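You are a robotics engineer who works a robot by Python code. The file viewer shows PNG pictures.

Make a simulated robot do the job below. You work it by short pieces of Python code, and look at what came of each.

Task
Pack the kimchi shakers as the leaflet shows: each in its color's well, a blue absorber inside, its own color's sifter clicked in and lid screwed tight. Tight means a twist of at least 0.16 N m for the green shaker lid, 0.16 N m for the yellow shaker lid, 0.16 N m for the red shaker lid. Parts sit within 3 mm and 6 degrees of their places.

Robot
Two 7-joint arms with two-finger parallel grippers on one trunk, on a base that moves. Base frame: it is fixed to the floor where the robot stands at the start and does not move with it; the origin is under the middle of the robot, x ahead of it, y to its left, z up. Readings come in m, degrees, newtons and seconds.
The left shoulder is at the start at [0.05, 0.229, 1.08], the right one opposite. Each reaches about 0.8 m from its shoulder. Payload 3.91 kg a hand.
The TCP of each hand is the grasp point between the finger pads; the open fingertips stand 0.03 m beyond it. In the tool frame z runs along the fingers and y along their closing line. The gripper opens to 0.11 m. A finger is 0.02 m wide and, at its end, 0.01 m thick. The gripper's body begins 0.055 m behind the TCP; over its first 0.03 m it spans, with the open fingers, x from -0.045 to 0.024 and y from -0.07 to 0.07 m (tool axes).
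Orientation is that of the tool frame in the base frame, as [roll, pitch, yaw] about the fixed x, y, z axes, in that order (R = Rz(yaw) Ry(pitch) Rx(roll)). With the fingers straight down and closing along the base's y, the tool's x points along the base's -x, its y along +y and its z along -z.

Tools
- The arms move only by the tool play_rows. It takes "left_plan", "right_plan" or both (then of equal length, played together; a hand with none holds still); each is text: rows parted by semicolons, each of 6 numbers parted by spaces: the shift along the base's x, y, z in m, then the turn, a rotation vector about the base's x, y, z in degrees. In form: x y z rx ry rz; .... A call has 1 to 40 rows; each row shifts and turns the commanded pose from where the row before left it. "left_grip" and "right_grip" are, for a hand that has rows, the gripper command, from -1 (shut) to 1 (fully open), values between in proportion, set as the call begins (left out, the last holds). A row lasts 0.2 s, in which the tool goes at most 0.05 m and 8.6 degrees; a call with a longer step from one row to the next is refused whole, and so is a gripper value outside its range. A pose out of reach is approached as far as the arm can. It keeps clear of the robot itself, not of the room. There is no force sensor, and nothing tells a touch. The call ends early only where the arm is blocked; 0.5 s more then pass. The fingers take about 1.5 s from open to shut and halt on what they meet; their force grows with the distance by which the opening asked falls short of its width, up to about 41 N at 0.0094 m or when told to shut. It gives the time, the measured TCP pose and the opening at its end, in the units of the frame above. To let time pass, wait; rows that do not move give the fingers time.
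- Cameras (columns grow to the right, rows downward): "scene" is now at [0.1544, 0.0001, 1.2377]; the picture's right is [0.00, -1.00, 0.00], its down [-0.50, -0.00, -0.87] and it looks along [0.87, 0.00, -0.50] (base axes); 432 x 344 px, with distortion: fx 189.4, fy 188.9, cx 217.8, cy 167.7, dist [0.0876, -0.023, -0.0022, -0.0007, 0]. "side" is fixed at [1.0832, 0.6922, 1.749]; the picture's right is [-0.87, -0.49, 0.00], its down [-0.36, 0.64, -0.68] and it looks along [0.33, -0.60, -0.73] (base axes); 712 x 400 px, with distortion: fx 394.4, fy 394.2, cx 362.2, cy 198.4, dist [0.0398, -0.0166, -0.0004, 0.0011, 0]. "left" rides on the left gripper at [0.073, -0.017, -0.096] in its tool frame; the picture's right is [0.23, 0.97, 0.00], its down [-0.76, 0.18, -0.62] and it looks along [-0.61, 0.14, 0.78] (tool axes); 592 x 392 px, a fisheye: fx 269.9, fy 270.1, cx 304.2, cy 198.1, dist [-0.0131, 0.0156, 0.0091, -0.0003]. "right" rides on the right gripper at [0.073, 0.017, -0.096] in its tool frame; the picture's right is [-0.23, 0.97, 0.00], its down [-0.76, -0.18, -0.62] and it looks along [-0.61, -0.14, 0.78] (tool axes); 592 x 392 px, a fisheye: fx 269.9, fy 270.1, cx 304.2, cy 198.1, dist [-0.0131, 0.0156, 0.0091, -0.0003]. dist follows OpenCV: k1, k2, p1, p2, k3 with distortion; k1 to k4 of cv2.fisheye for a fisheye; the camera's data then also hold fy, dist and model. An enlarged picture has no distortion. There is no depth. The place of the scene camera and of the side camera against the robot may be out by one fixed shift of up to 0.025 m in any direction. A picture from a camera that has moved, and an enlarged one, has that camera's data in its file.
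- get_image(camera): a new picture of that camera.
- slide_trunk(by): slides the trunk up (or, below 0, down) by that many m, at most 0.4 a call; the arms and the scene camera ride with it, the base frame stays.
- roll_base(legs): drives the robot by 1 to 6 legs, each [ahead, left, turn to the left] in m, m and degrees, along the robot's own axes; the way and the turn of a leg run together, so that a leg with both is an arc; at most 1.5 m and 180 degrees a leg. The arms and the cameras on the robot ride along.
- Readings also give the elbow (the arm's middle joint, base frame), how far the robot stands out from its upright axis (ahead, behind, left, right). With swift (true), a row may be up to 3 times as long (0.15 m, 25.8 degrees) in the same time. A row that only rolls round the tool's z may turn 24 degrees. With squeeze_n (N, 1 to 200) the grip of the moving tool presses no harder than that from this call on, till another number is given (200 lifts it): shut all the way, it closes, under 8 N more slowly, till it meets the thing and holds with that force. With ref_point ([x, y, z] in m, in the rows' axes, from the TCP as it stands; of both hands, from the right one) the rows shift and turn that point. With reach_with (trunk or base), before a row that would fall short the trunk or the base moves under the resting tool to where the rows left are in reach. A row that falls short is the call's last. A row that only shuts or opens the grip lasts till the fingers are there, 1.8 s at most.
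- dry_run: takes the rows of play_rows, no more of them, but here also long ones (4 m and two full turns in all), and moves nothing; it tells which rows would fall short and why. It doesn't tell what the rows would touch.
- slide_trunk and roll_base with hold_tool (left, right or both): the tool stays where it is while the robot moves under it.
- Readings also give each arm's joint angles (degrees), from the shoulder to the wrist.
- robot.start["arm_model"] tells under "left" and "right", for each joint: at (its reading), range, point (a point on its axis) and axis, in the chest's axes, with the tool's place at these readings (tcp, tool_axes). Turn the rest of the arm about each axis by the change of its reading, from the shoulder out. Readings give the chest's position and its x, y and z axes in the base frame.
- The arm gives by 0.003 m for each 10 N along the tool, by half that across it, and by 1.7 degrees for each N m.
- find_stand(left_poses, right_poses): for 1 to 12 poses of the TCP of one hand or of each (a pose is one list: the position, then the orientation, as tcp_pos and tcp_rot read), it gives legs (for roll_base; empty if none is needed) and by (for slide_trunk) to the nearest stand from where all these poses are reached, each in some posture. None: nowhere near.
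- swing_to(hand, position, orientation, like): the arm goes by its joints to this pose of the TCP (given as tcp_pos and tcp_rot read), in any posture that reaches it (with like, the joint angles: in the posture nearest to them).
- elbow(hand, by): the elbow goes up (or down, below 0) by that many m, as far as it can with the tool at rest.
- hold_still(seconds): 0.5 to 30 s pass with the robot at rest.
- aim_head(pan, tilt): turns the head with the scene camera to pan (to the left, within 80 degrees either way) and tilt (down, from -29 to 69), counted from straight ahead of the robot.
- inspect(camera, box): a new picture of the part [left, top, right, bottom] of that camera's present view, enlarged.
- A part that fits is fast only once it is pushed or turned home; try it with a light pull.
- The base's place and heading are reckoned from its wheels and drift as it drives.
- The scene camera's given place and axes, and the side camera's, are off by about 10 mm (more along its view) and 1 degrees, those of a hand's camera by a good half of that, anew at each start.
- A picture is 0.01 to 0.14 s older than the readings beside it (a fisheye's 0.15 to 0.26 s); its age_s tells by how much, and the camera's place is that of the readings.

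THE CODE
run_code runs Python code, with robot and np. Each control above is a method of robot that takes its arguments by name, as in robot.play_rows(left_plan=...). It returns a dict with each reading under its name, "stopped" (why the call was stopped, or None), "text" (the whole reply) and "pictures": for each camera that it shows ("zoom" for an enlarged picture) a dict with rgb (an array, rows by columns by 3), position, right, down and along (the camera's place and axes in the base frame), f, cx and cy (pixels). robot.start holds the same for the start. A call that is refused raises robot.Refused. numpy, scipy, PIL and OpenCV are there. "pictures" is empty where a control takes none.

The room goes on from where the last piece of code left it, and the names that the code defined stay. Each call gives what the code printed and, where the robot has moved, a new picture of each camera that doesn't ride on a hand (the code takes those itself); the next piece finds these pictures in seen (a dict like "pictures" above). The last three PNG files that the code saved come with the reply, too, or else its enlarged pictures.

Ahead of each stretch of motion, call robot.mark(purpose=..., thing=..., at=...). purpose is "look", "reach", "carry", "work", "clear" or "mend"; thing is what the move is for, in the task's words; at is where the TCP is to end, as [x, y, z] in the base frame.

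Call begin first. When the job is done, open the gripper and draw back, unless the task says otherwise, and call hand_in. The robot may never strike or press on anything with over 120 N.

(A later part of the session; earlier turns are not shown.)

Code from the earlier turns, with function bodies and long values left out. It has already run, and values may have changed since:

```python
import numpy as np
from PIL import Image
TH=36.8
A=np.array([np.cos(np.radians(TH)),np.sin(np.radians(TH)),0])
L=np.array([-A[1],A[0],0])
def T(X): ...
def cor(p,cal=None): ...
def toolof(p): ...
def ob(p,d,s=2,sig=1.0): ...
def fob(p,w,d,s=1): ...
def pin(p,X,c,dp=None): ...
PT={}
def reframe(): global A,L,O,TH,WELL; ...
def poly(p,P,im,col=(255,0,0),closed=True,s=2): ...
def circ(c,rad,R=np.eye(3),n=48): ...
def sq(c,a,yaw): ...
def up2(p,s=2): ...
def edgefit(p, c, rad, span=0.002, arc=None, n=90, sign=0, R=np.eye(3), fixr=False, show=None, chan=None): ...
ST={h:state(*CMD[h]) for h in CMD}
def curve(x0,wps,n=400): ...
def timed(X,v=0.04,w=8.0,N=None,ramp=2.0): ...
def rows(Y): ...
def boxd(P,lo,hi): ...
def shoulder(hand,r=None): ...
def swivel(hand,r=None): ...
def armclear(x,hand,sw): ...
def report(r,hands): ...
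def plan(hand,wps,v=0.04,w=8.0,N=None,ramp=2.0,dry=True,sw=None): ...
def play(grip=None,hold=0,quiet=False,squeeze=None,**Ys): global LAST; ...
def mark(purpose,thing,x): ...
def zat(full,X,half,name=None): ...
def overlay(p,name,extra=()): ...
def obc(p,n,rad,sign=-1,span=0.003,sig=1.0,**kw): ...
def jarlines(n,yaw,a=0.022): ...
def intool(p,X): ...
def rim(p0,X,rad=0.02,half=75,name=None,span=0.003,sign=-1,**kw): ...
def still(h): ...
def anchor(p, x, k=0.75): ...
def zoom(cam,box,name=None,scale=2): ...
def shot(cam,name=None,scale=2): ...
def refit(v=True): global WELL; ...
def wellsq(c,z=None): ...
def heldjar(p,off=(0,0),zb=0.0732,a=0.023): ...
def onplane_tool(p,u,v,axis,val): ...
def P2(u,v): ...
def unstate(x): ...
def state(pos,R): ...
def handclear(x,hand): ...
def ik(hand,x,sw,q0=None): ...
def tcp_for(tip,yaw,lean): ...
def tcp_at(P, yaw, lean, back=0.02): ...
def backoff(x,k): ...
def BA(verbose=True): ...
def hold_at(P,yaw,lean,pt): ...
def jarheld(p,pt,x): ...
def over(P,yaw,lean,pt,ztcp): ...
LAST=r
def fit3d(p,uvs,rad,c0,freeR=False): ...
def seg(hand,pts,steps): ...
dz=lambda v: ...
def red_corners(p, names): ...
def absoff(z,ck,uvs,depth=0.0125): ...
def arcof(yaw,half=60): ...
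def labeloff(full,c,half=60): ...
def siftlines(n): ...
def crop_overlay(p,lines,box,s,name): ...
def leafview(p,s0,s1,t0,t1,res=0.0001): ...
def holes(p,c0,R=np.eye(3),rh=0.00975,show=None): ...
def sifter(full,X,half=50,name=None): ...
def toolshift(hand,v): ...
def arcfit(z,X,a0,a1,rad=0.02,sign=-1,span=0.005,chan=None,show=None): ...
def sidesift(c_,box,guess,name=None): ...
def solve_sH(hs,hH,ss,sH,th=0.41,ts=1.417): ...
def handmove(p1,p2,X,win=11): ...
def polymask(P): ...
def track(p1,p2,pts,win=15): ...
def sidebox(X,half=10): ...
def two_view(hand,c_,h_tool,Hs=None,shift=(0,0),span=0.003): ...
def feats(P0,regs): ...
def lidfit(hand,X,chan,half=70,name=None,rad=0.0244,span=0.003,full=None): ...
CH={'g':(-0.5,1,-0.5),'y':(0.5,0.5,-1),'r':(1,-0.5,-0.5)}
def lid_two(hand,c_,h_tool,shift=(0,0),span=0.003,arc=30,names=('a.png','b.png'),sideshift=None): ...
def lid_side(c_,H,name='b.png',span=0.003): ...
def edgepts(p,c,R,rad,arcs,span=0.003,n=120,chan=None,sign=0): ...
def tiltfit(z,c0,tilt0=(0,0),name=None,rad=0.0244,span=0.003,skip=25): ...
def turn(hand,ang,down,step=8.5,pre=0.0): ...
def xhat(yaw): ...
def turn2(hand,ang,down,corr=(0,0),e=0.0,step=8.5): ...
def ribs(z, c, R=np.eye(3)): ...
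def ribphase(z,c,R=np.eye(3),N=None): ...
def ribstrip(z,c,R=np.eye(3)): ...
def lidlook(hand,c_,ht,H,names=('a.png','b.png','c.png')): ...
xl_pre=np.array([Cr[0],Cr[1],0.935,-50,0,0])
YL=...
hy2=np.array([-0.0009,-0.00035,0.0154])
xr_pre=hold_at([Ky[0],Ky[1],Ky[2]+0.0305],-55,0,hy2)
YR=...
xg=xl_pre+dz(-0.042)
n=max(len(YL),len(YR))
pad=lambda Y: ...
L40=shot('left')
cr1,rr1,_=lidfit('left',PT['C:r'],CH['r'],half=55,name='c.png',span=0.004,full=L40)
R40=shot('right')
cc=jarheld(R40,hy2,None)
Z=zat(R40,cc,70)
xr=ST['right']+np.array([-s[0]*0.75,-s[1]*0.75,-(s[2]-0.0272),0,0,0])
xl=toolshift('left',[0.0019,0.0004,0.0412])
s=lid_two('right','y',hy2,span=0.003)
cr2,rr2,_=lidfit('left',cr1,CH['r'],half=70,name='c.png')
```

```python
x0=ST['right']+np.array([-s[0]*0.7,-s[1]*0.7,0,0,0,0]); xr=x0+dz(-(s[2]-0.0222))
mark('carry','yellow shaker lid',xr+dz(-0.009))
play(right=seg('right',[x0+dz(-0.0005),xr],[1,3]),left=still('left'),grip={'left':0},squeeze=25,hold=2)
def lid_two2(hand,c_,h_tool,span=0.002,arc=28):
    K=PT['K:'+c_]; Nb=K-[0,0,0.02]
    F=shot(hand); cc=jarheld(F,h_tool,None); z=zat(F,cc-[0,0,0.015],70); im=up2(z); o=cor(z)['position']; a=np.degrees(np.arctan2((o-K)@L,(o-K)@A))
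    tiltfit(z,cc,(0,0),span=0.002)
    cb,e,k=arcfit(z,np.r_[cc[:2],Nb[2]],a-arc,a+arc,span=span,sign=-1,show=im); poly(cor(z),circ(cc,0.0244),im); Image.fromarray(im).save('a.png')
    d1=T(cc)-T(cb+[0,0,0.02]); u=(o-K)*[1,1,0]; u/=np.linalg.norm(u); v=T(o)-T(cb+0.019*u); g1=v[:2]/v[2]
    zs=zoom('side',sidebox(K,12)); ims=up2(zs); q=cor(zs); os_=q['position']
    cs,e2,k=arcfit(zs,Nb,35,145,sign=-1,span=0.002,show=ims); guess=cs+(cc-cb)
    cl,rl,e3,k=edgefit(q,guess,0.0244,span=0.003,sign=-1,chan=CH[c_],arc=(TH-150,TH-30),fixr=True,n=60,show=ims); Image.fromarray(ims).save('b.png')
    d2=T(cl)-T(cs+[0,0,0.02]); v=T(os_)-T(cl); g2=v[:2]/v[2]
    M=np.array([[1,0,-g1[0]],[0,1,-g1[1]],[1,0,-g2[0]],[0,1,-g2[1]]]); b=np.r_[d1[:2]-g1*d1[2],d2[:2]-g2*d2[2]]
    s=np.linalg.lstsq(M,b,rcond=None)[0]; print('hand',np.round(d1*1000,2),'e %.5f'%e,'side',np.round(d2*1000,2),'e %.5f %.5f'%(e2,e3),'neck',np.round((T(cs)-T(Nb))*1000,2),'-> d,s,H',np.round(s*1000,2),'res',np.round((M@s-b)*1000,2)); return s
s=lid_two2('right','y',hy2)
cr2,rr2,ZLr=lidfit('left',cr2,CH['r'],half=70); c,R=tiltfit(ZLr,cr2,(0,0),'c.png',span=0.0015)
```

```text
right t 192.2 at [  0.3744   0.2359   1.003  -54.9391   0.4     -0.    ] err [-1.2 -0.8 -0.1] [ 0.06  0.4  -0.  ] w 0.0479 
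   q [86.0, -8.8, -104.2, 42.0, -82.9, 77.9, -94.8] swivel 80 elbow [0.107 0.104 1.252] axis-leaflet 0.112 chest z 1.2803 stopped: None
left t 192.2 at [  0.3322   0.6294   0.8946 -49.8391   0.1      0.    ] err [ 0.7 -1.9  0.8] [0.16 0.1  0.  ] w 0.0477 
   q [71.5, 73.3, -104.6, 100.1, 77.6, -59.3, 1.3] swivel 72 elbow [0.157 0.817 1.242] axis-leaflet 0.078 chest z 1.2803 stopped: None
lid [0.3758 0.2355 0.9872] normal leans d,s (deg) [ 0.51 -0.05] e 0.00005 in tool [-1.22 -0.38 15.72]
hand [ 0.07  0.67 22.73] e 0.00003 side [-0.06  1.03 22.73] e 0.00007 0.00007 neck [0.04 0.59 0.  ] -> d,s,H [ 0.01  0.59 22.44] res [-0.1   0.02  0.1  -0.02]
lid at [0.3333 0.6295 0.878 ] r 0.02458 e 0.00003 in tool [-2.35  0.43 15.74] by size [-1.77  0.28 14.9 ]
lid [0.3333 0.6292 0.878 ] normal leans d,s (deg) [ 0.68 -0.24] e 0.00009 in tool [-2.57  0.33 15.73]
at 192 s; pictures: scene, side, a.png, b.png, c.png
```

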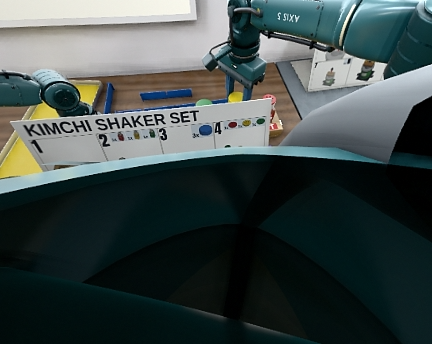

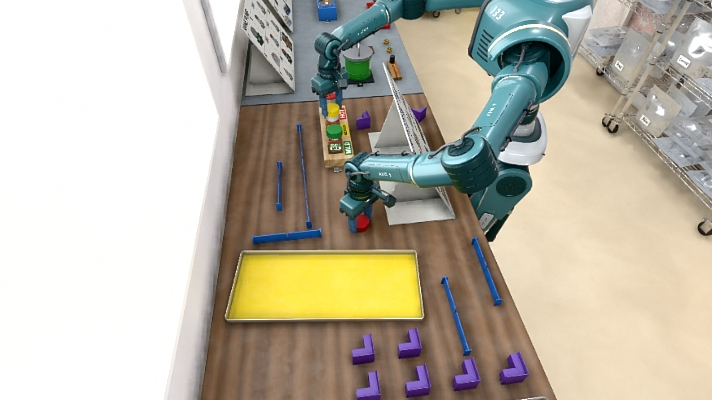

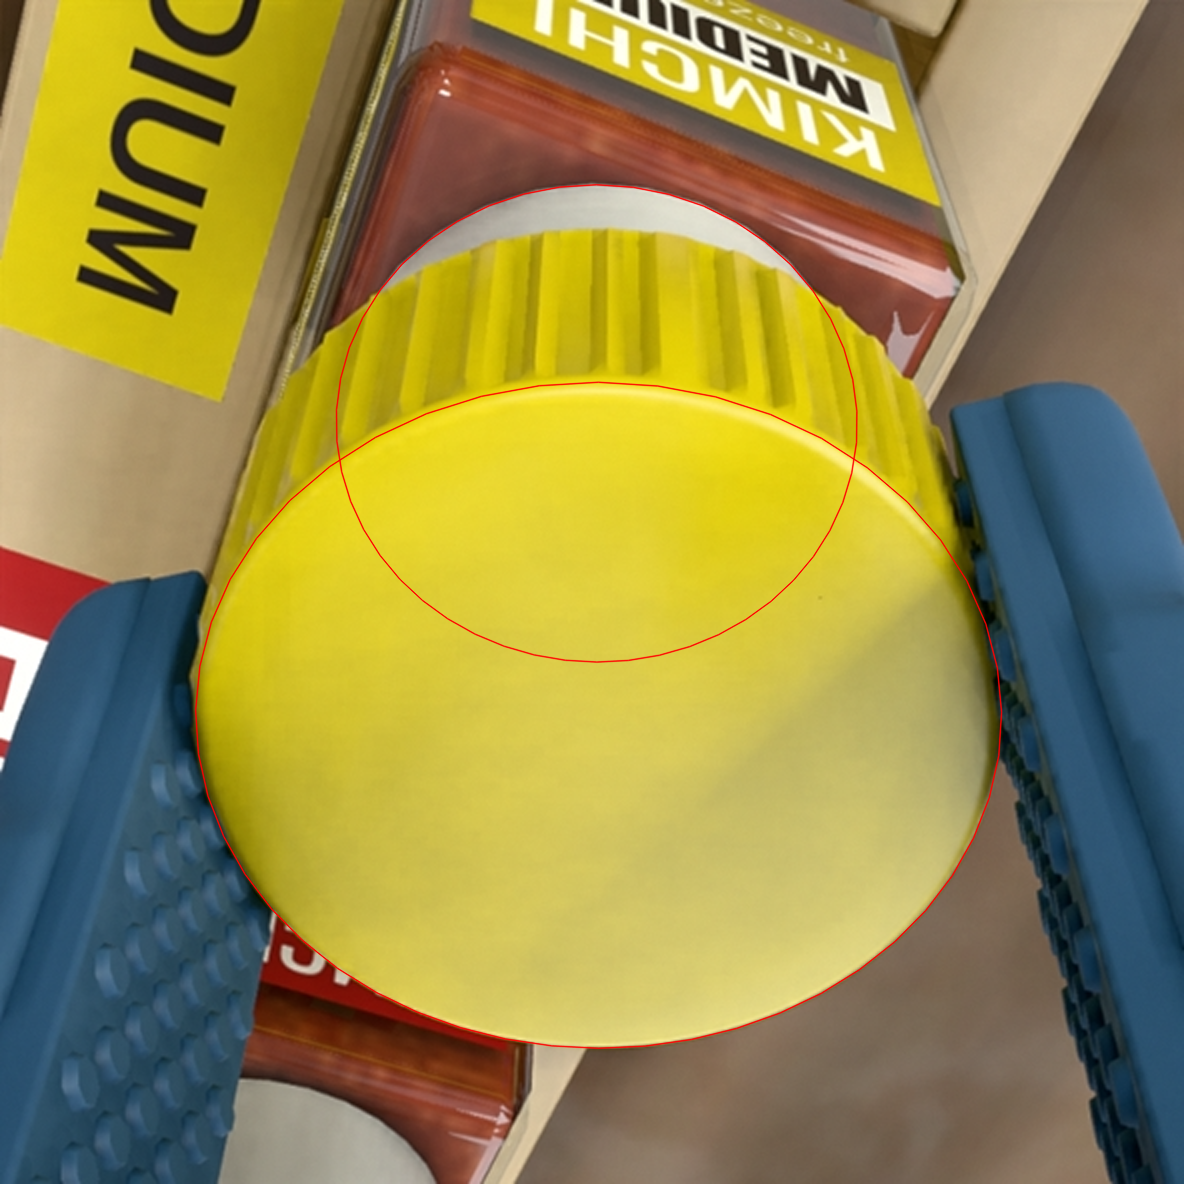

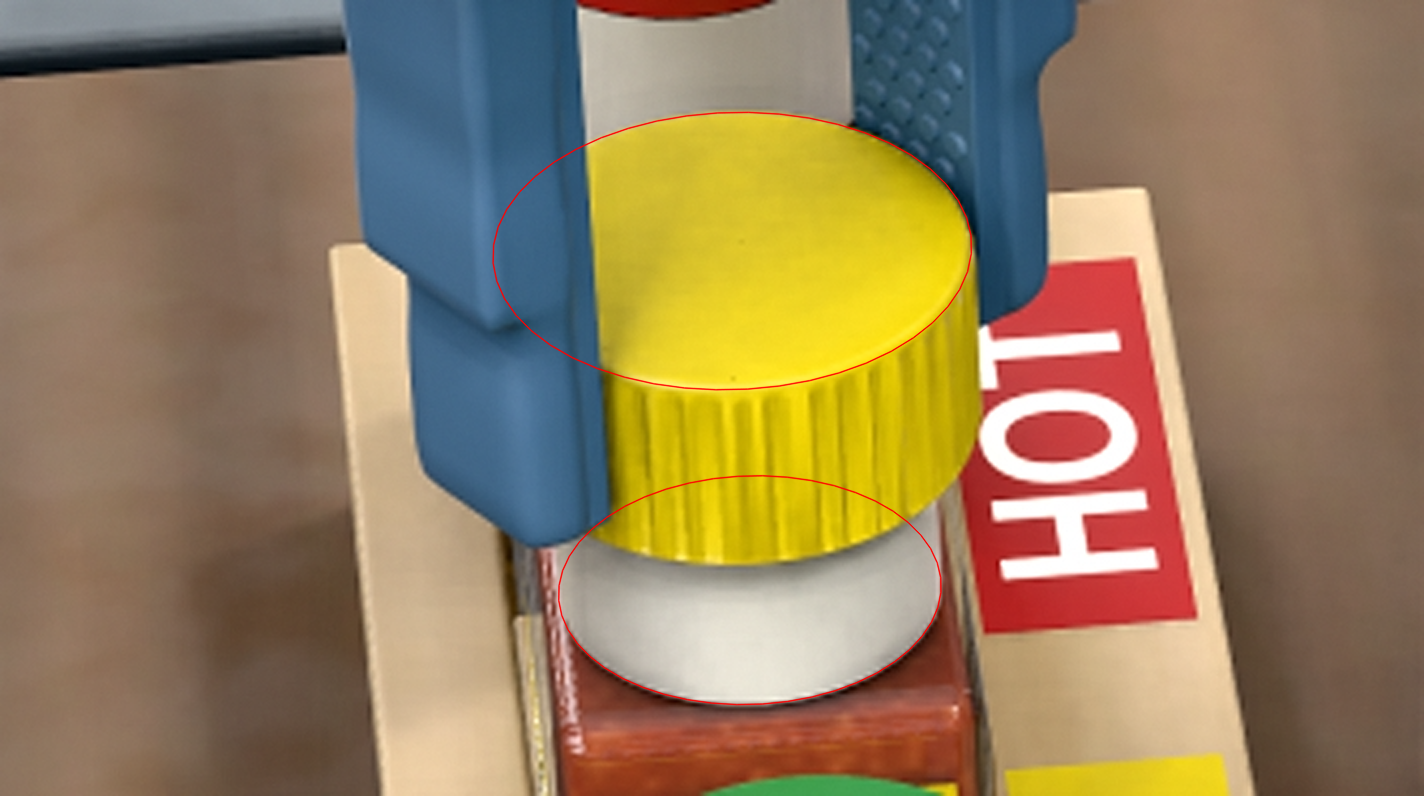

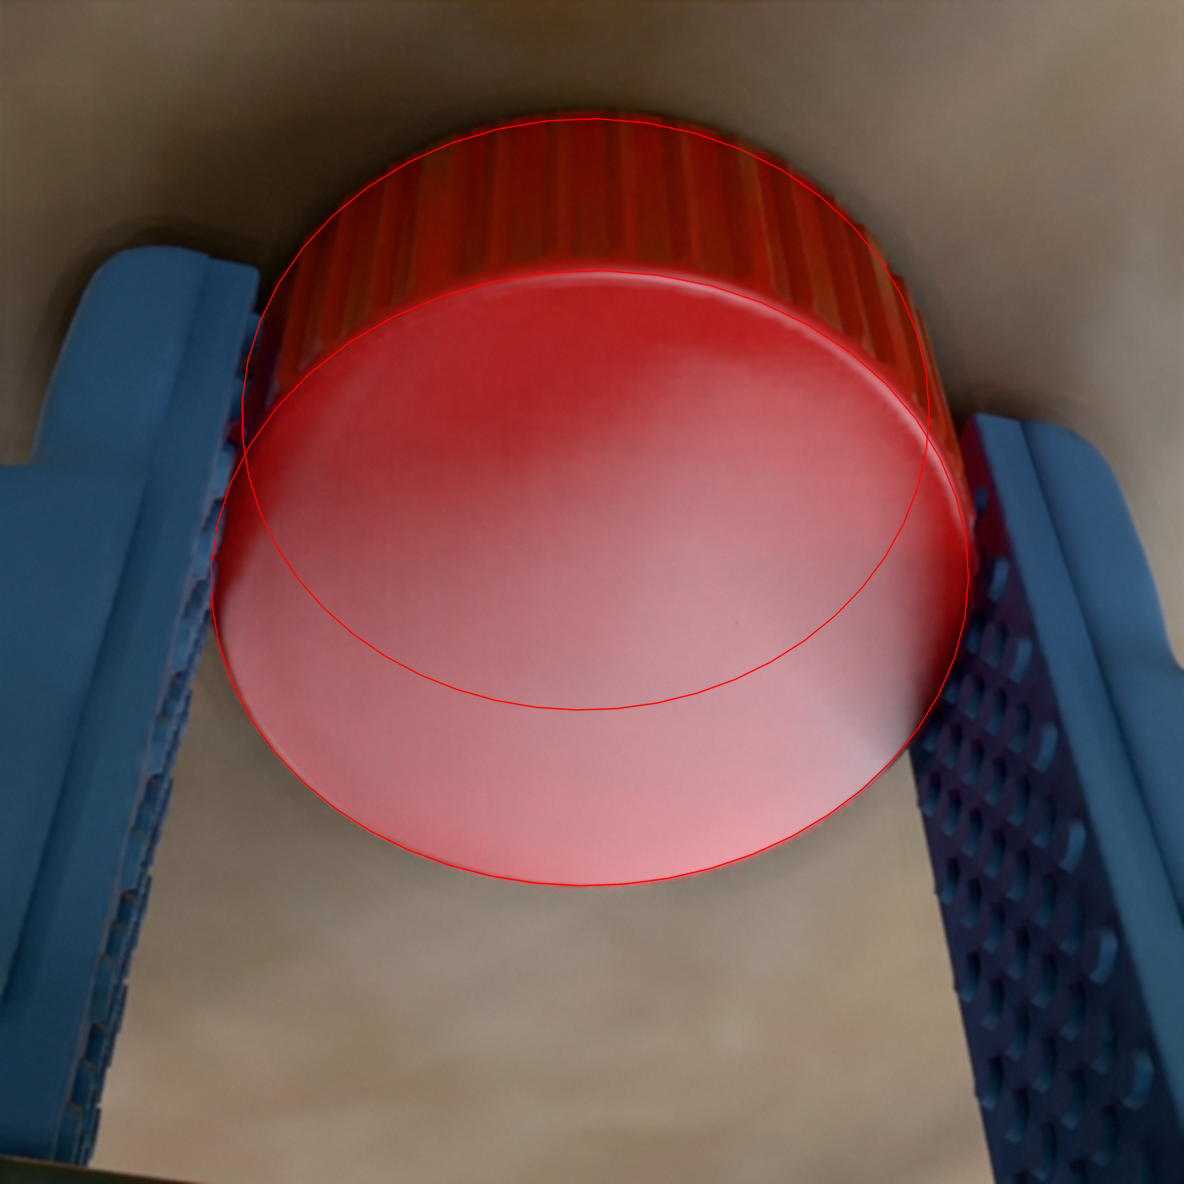

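```python
xr=ST['right']+np.array([0,-0.0004,-(s[2]-0.0125),0,0,0])
mark('carry','yellow shaker lid',xr)
play(right=seg('right',[xr],[4]),hold=2)
STR=[]; lidlook('right','y',hy2,0.0135)
```

```text
right t 193.5 at [  0.3742   0.2367   0.9951 -54.8391   0.2     -0.1   ] err [-1.5  0.4  2. ] [ 0.16  0.2  -0.1 ] w 0.0479 
   q [84.9, -9.2, -104.5, 40.7, -83.1, 77.1, -95.6] swivel 80 elbow [0.109 0.109 1.248] axis-leaflet 0.105 chest z 1.2804 stopped: None
lid [0.3761 0.2352 0.9778] normal leans d,s (deg) [ 0.24 -0.36] e 0.00007 in tool [-1.06 -0.44 15.54]
side: neck [0.74 1.18 0.  ] lid-neck [-0.14  0.11 33.5 ] e 0.00008 0.00006 H if centred 13.43
at 194 s; pictures: scene, side, a.png, c.png, b.png
```

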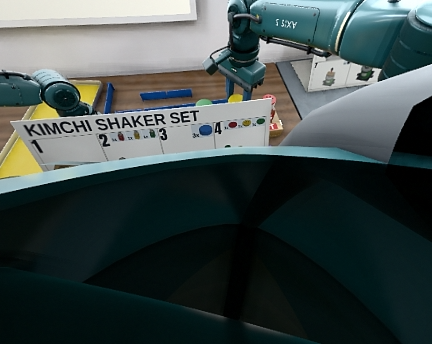

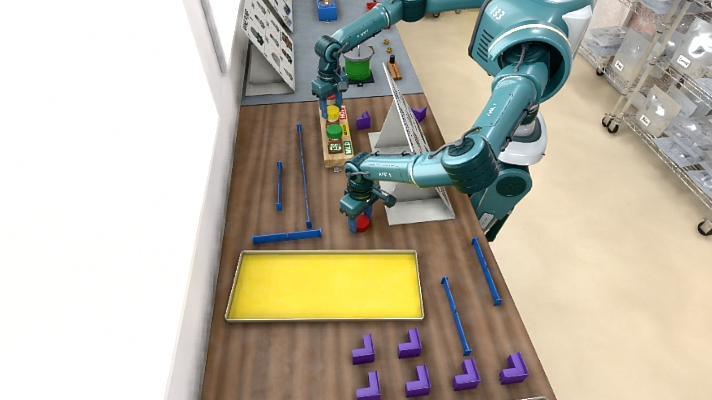

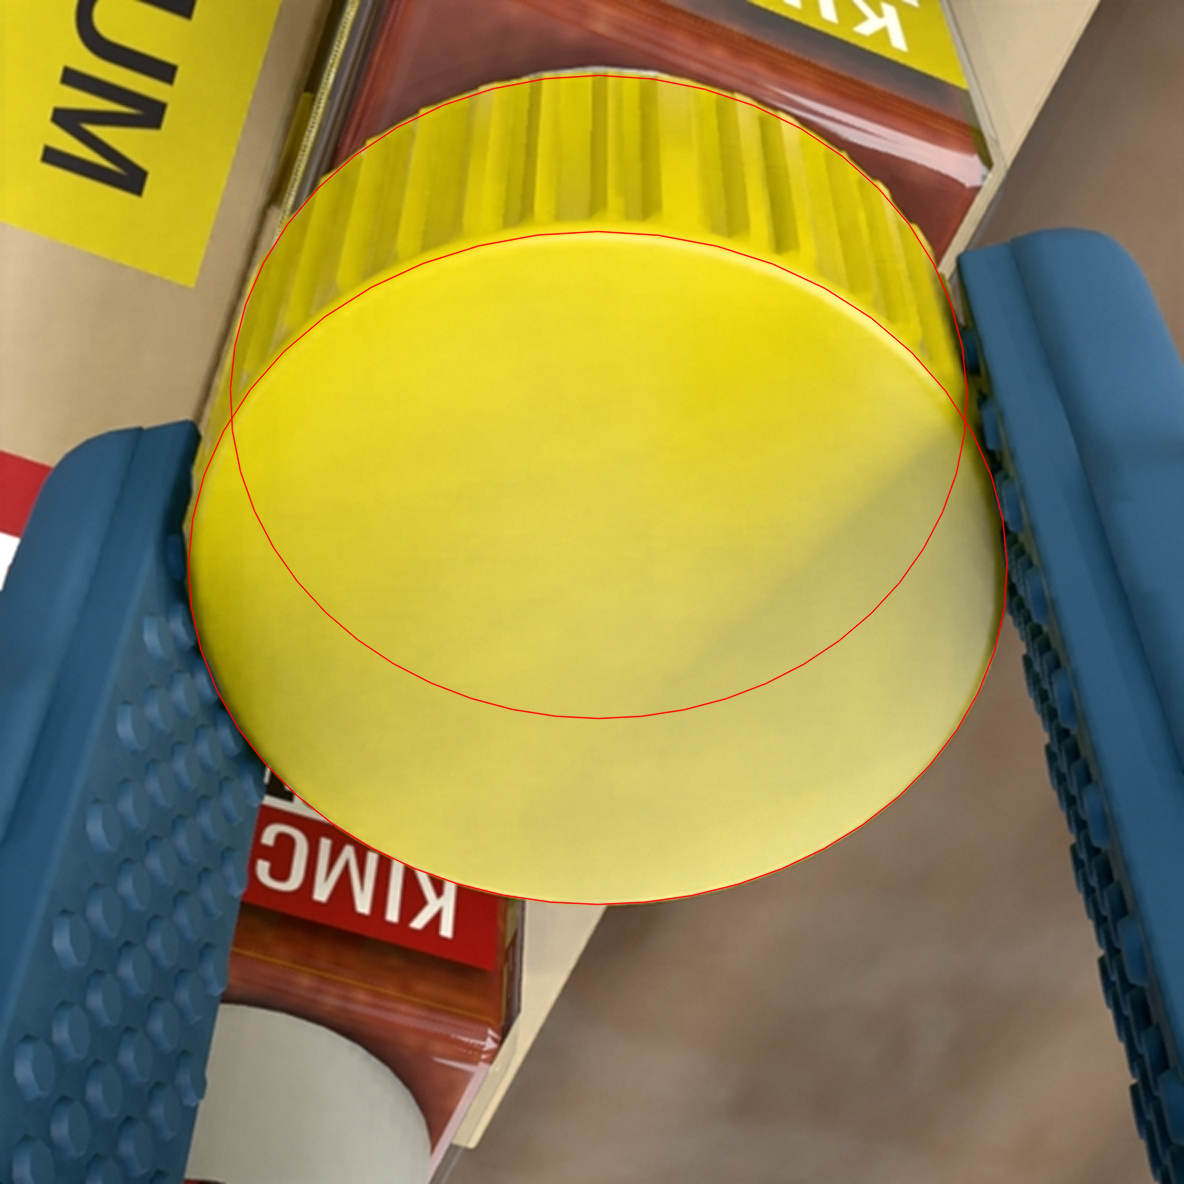

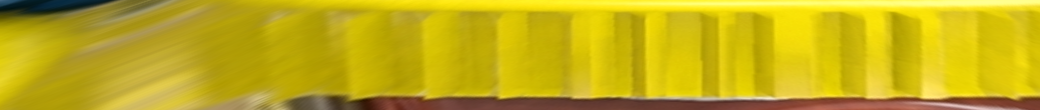

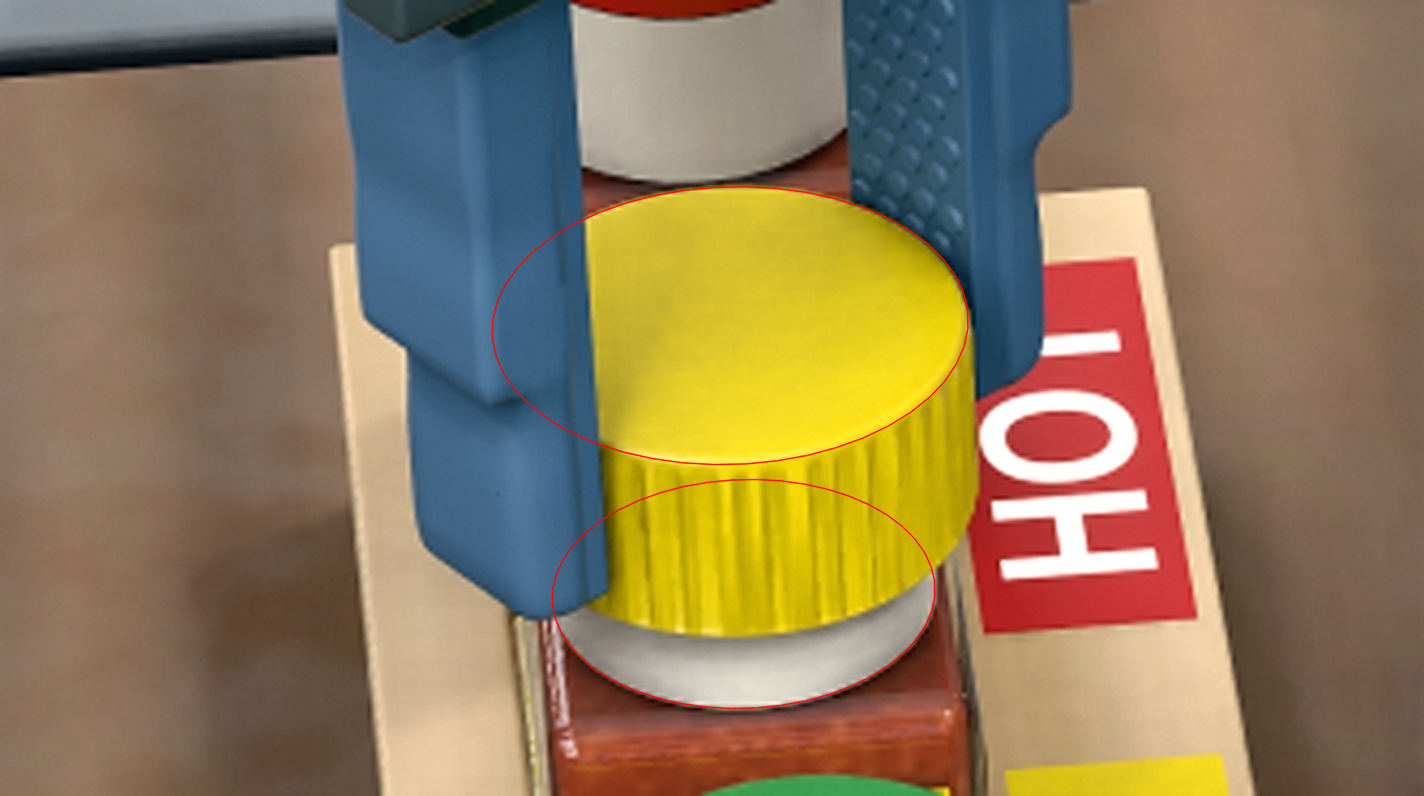

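```python
Y=turn2('right',255,0.0029,corr=(-0.0003,-0.0004),e=-0.0005)
print(min(handclear(y,'right') for y in Y),robot.dry_run(right_plan=';'.join(rows(Y)))['text'])
mark('work','yellow shaker lid: screw on',Y[-1])
play(right=Y,squeeze=11,hold=2)
lidlook('right','y',hy2,0.0106)
```

```text
0.07405671669379564 every row is in reach
right t 200.1 at [ 0.374   0.2341  0.9924 49.6609  0.3    -0.3   ] err [-1.3 -0.9  2.2] [-0.34  0.3  -0.3 ] w 0.0481 
   q [87.8, -10.0, -113.2, 40.5, -73.2, 73.5, 158.5] swivel 70 elbow [0.112 0.111 1.261] axis-leaflet 0.110 chest z 1.2808 stopped: None
lid [0.3765 0.2355 0.9747] normal leans d,s (deg) [-0.27 -0.67] e 0.00005 in tool [-1.16 -0.5  15.74]
side: neck [-0.43 -1.32  0.  ] lid-neck [ 0.1   0.26 30.6 ] e 0.00006 0.00007 H if centred 10.42
at 200 s; pictures: scene, side, a.png, c.png, b.png
```

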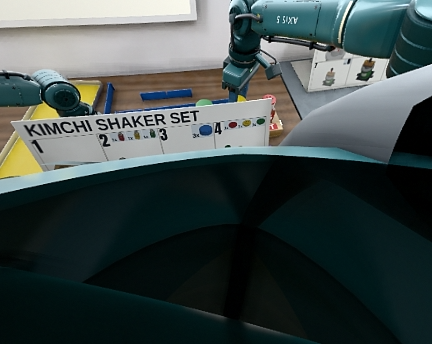

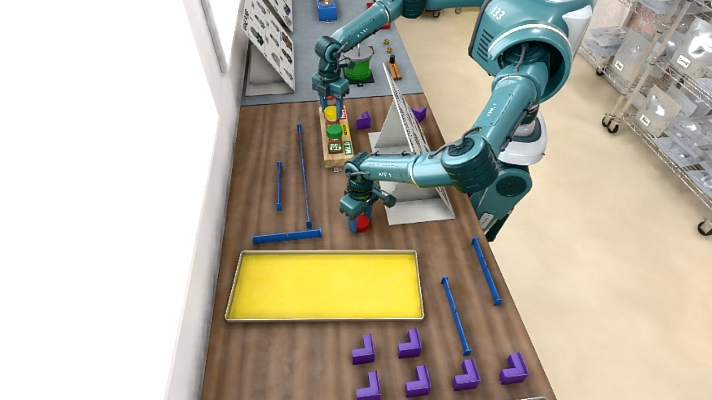

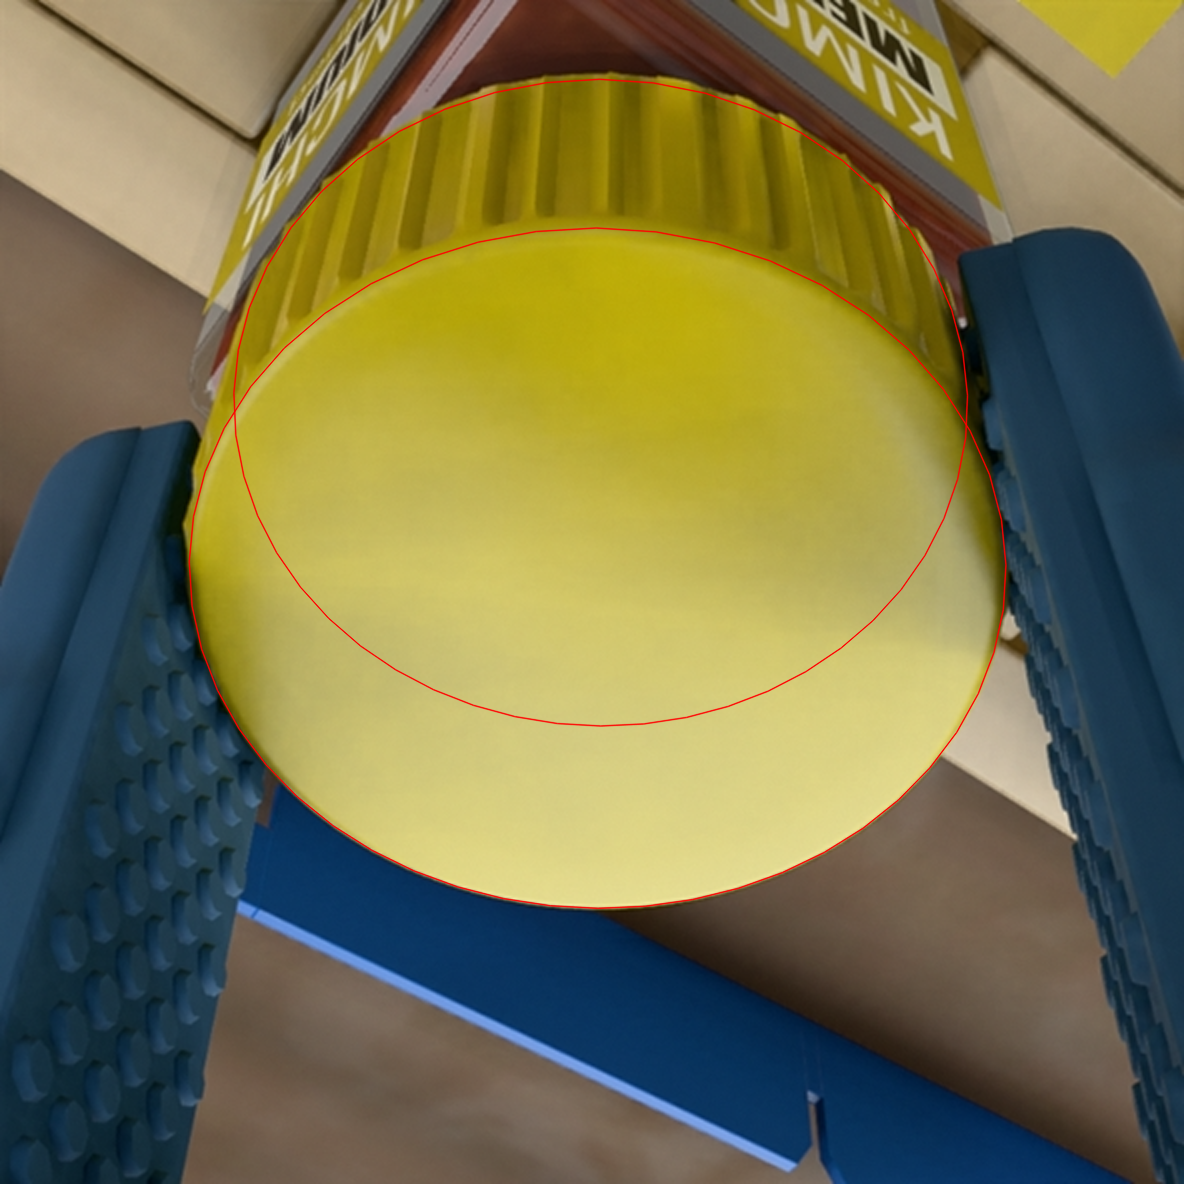

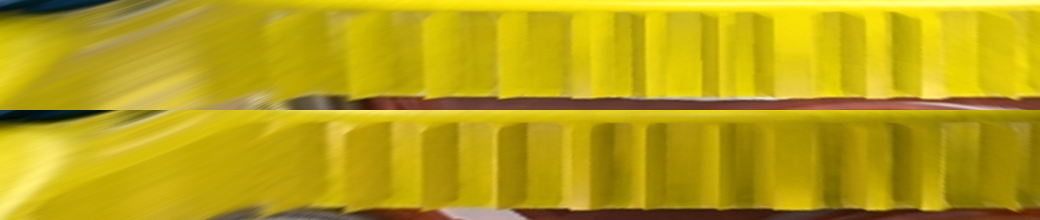

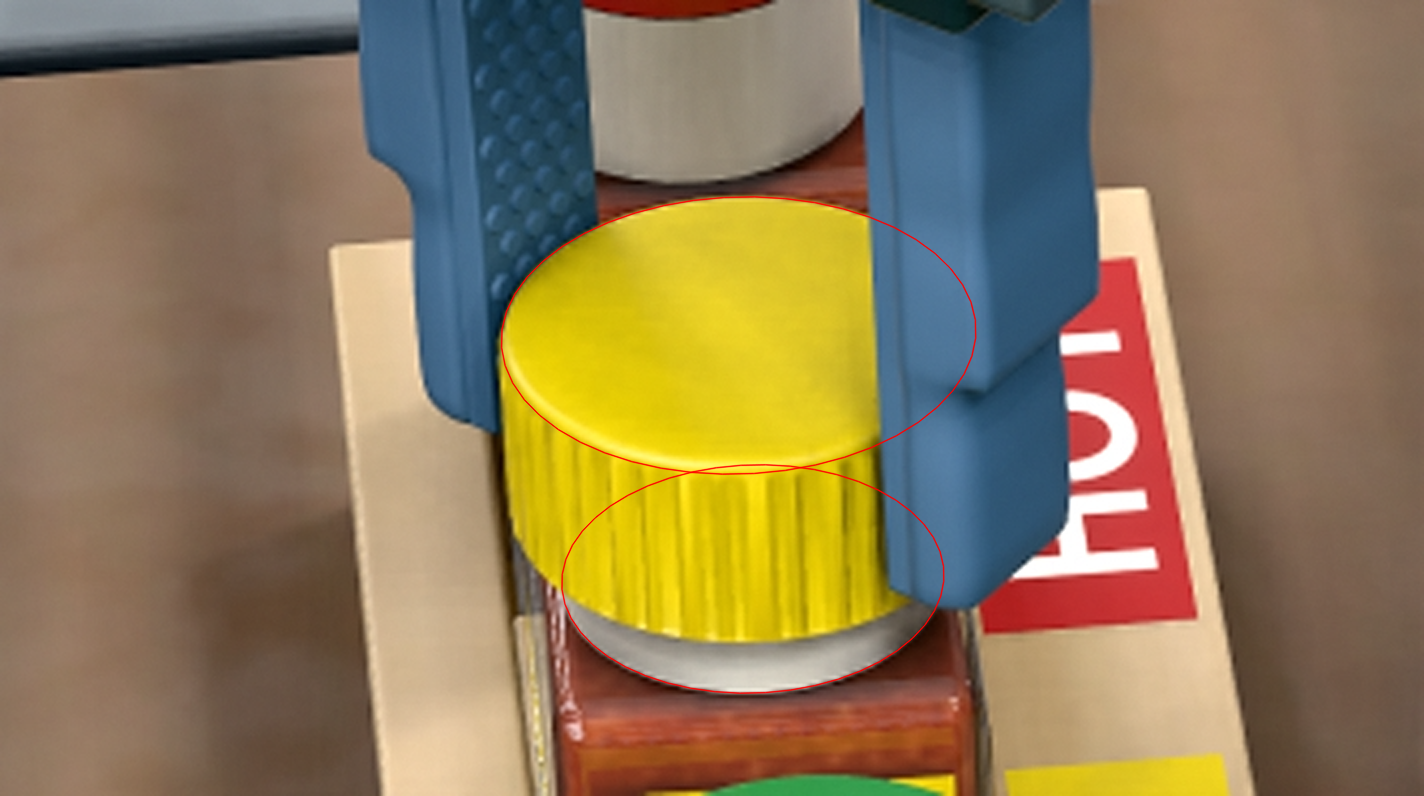

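```python
x=ST['right']+np.array([0.0004,0.0011,0,0,0,0]); xb=x+np.array([0,0,0,240,0,0])
mark('reach','yellow shaker lid: new grip for the next turn',xb)
play(right=still('right'),grip=0.060,quiet=True)
Y=seg('right',[x+np.array([0,0,0,8,0,0]),x+np.array([0,0,0,24,0,0]),xb-np.array([0,0,0,22,0,0]),xb-np.array([0,0,0,7,0,0]),xb],[1,1,9,1,1])
play(right=Y,hold=2)
STR=[]; lidlook('right','y',[-0.0005,-0.0003,0.0148],0.0104)
```

```text
right t 203.8 at [  0.3765   0.235    0.9893 -69.9391   0.1     -0.2   ] err [ 0.8 -1.2 -0.9] [ 0.06  0.1  -0.2 ] w 0.0602 
   q [84.3, -9.4, -104.2, 40.0, -83.6, 77.1, -81.0] swivel 80 elbow [0.107 0.108 1.244] axis-leaflet 0.102 chest z 1.2808 stopped: None
lid [0.3756 0.2358 0.9754] normal leans d,s (deg) [-0.22  0.01] e 0.00005 in tool [ 0.08 -0.21 14.71]
side: neck [0.62 0.94 0.  ] lid-neck [-0.19 -0.29 30.4 ] e 0.00007 0.00008 H if centred 10.60
at 204 s; pictures: scene, side, a.png, c.png, b.png
```

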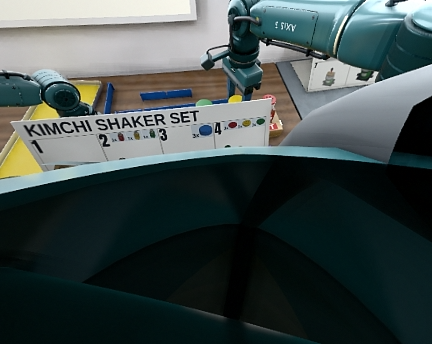

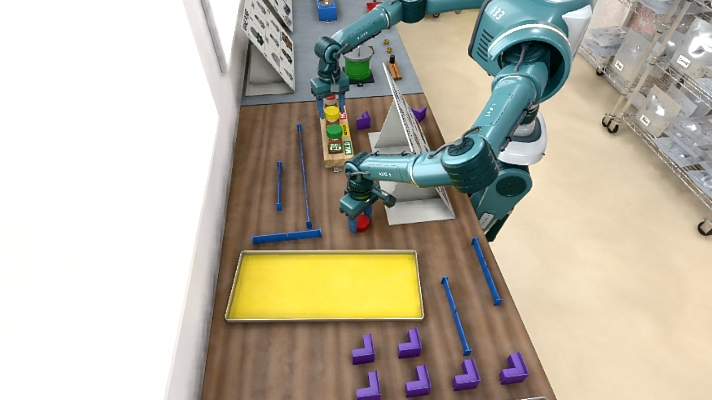

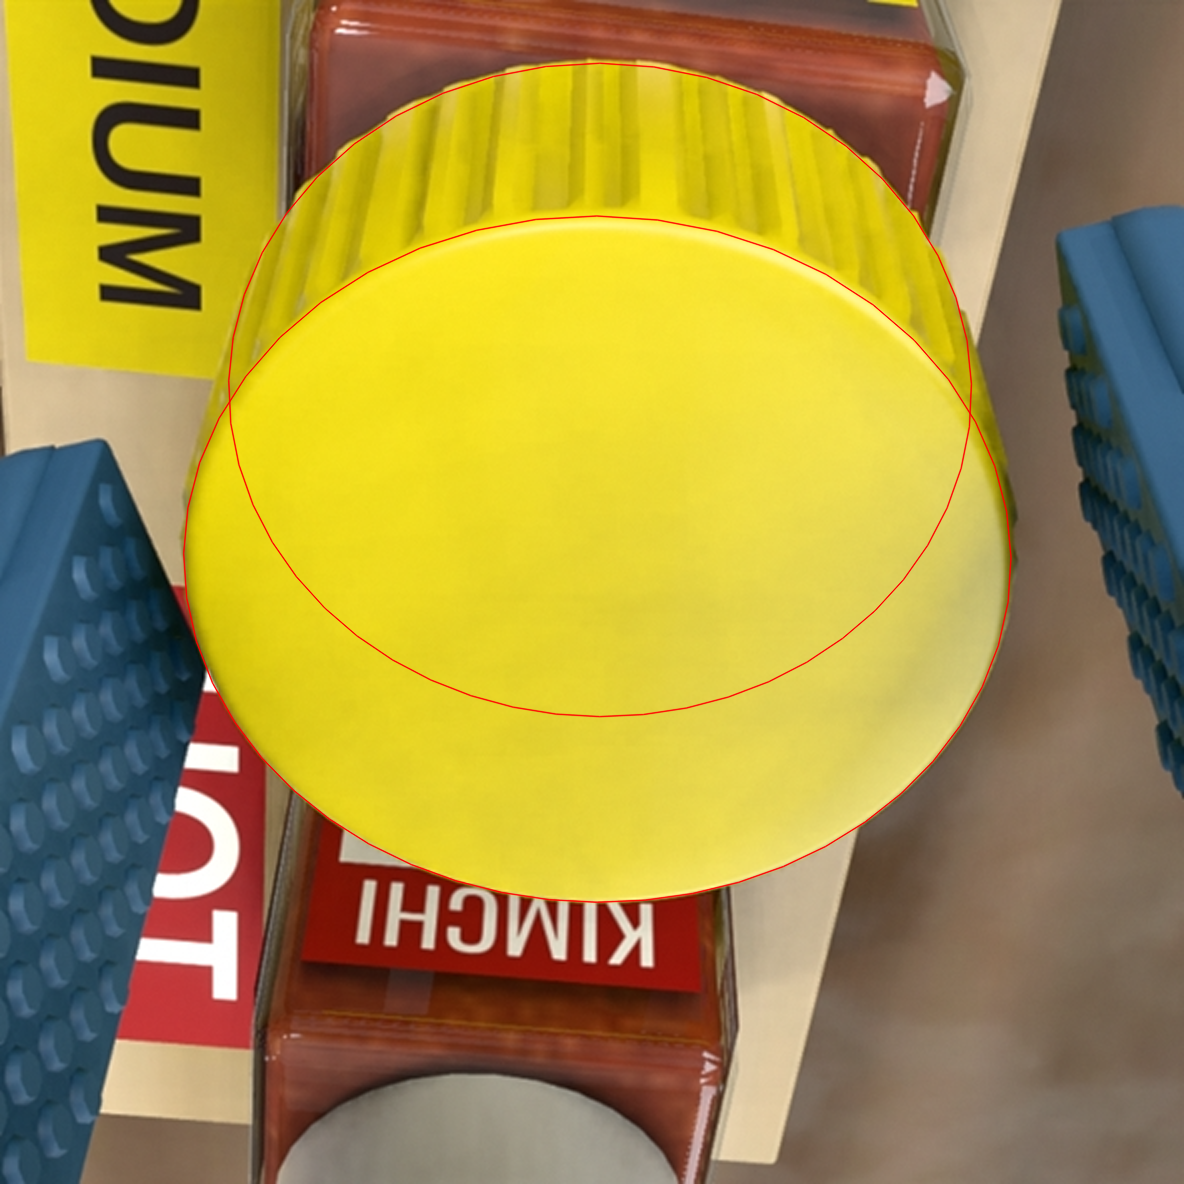

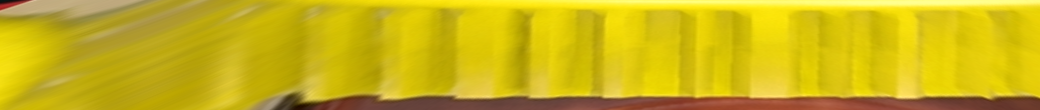

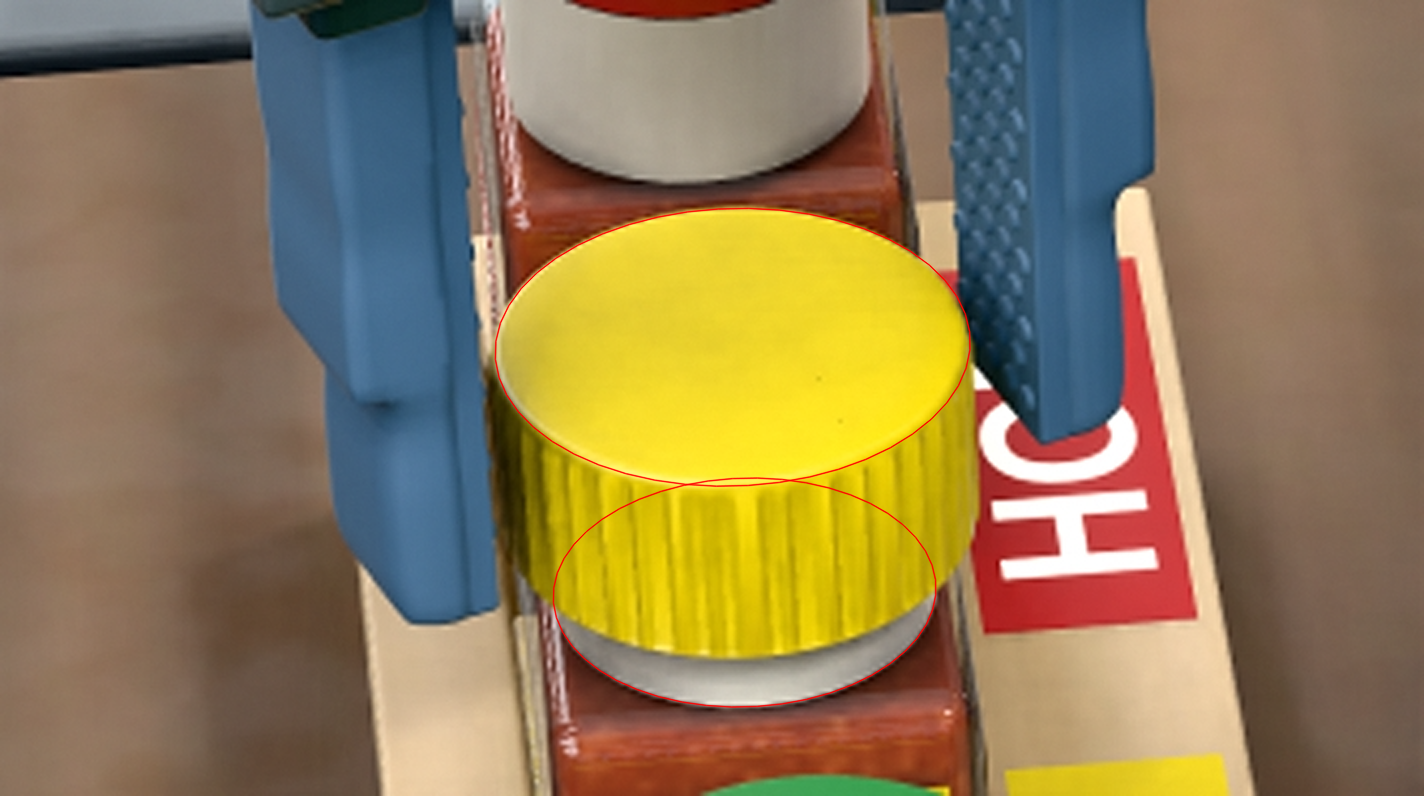

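```python
mark('work','yellow shaker lid: screw tight',ST['right']+dz(-0.002))
play(right=still('right'),grip=0,squeeze=11,hold=1,quiet=True)
hy3=[0.0,-0.0003,0.0147]; STR=[]; lidlook('right','y',hy3,0.0106)
play(right=turn2('right',214,0.0022,corr=(-0.0002,-0.0002),e=0.0015),hold=2)
lidlook('right','y',hy3,0.0085)
```

```text
lid [0.3756 0.2353 0.9752] normal leans d,s (deg) [ 0.51 -0.13] e 0.00005 in tool [-0.43 -0.37 14.88]
side: neck [0.61 0.92 0.  ] lid-neck [-0.17  0.03 30.6 ] e 0.00006 0.00007 H if centred 10.58
right t 211.1 at [ 0.3739  0.2368  0.9889 76.5609  0.1    -0.1   ] err [-1.5 -2.   0.9] [ 0.56  0.1  -0.1 ] w 0.0483 
   q [86.8, -10.6, -111.6, 39.6, -75.4, 74.3, 132.0] swivel 74 elbow [0.11  0.116 1.252] axis-leaflet 0.104 chest z 1.2805 stopped: None
lid [0.3758 0.2382 0.9725] normal leans d,s (deg) [0.53 0.06] e 0.00005 in tool [ 0.02 -0.57 15.45]
side: neck [0.04 1.14 0.  ] lid-neck [-0.26  0.1  28.5 ] e 0.00007 0.00007 H if centred 8.43
at 211 s; pictures: scene, side, a.png, c.png, b.png
```

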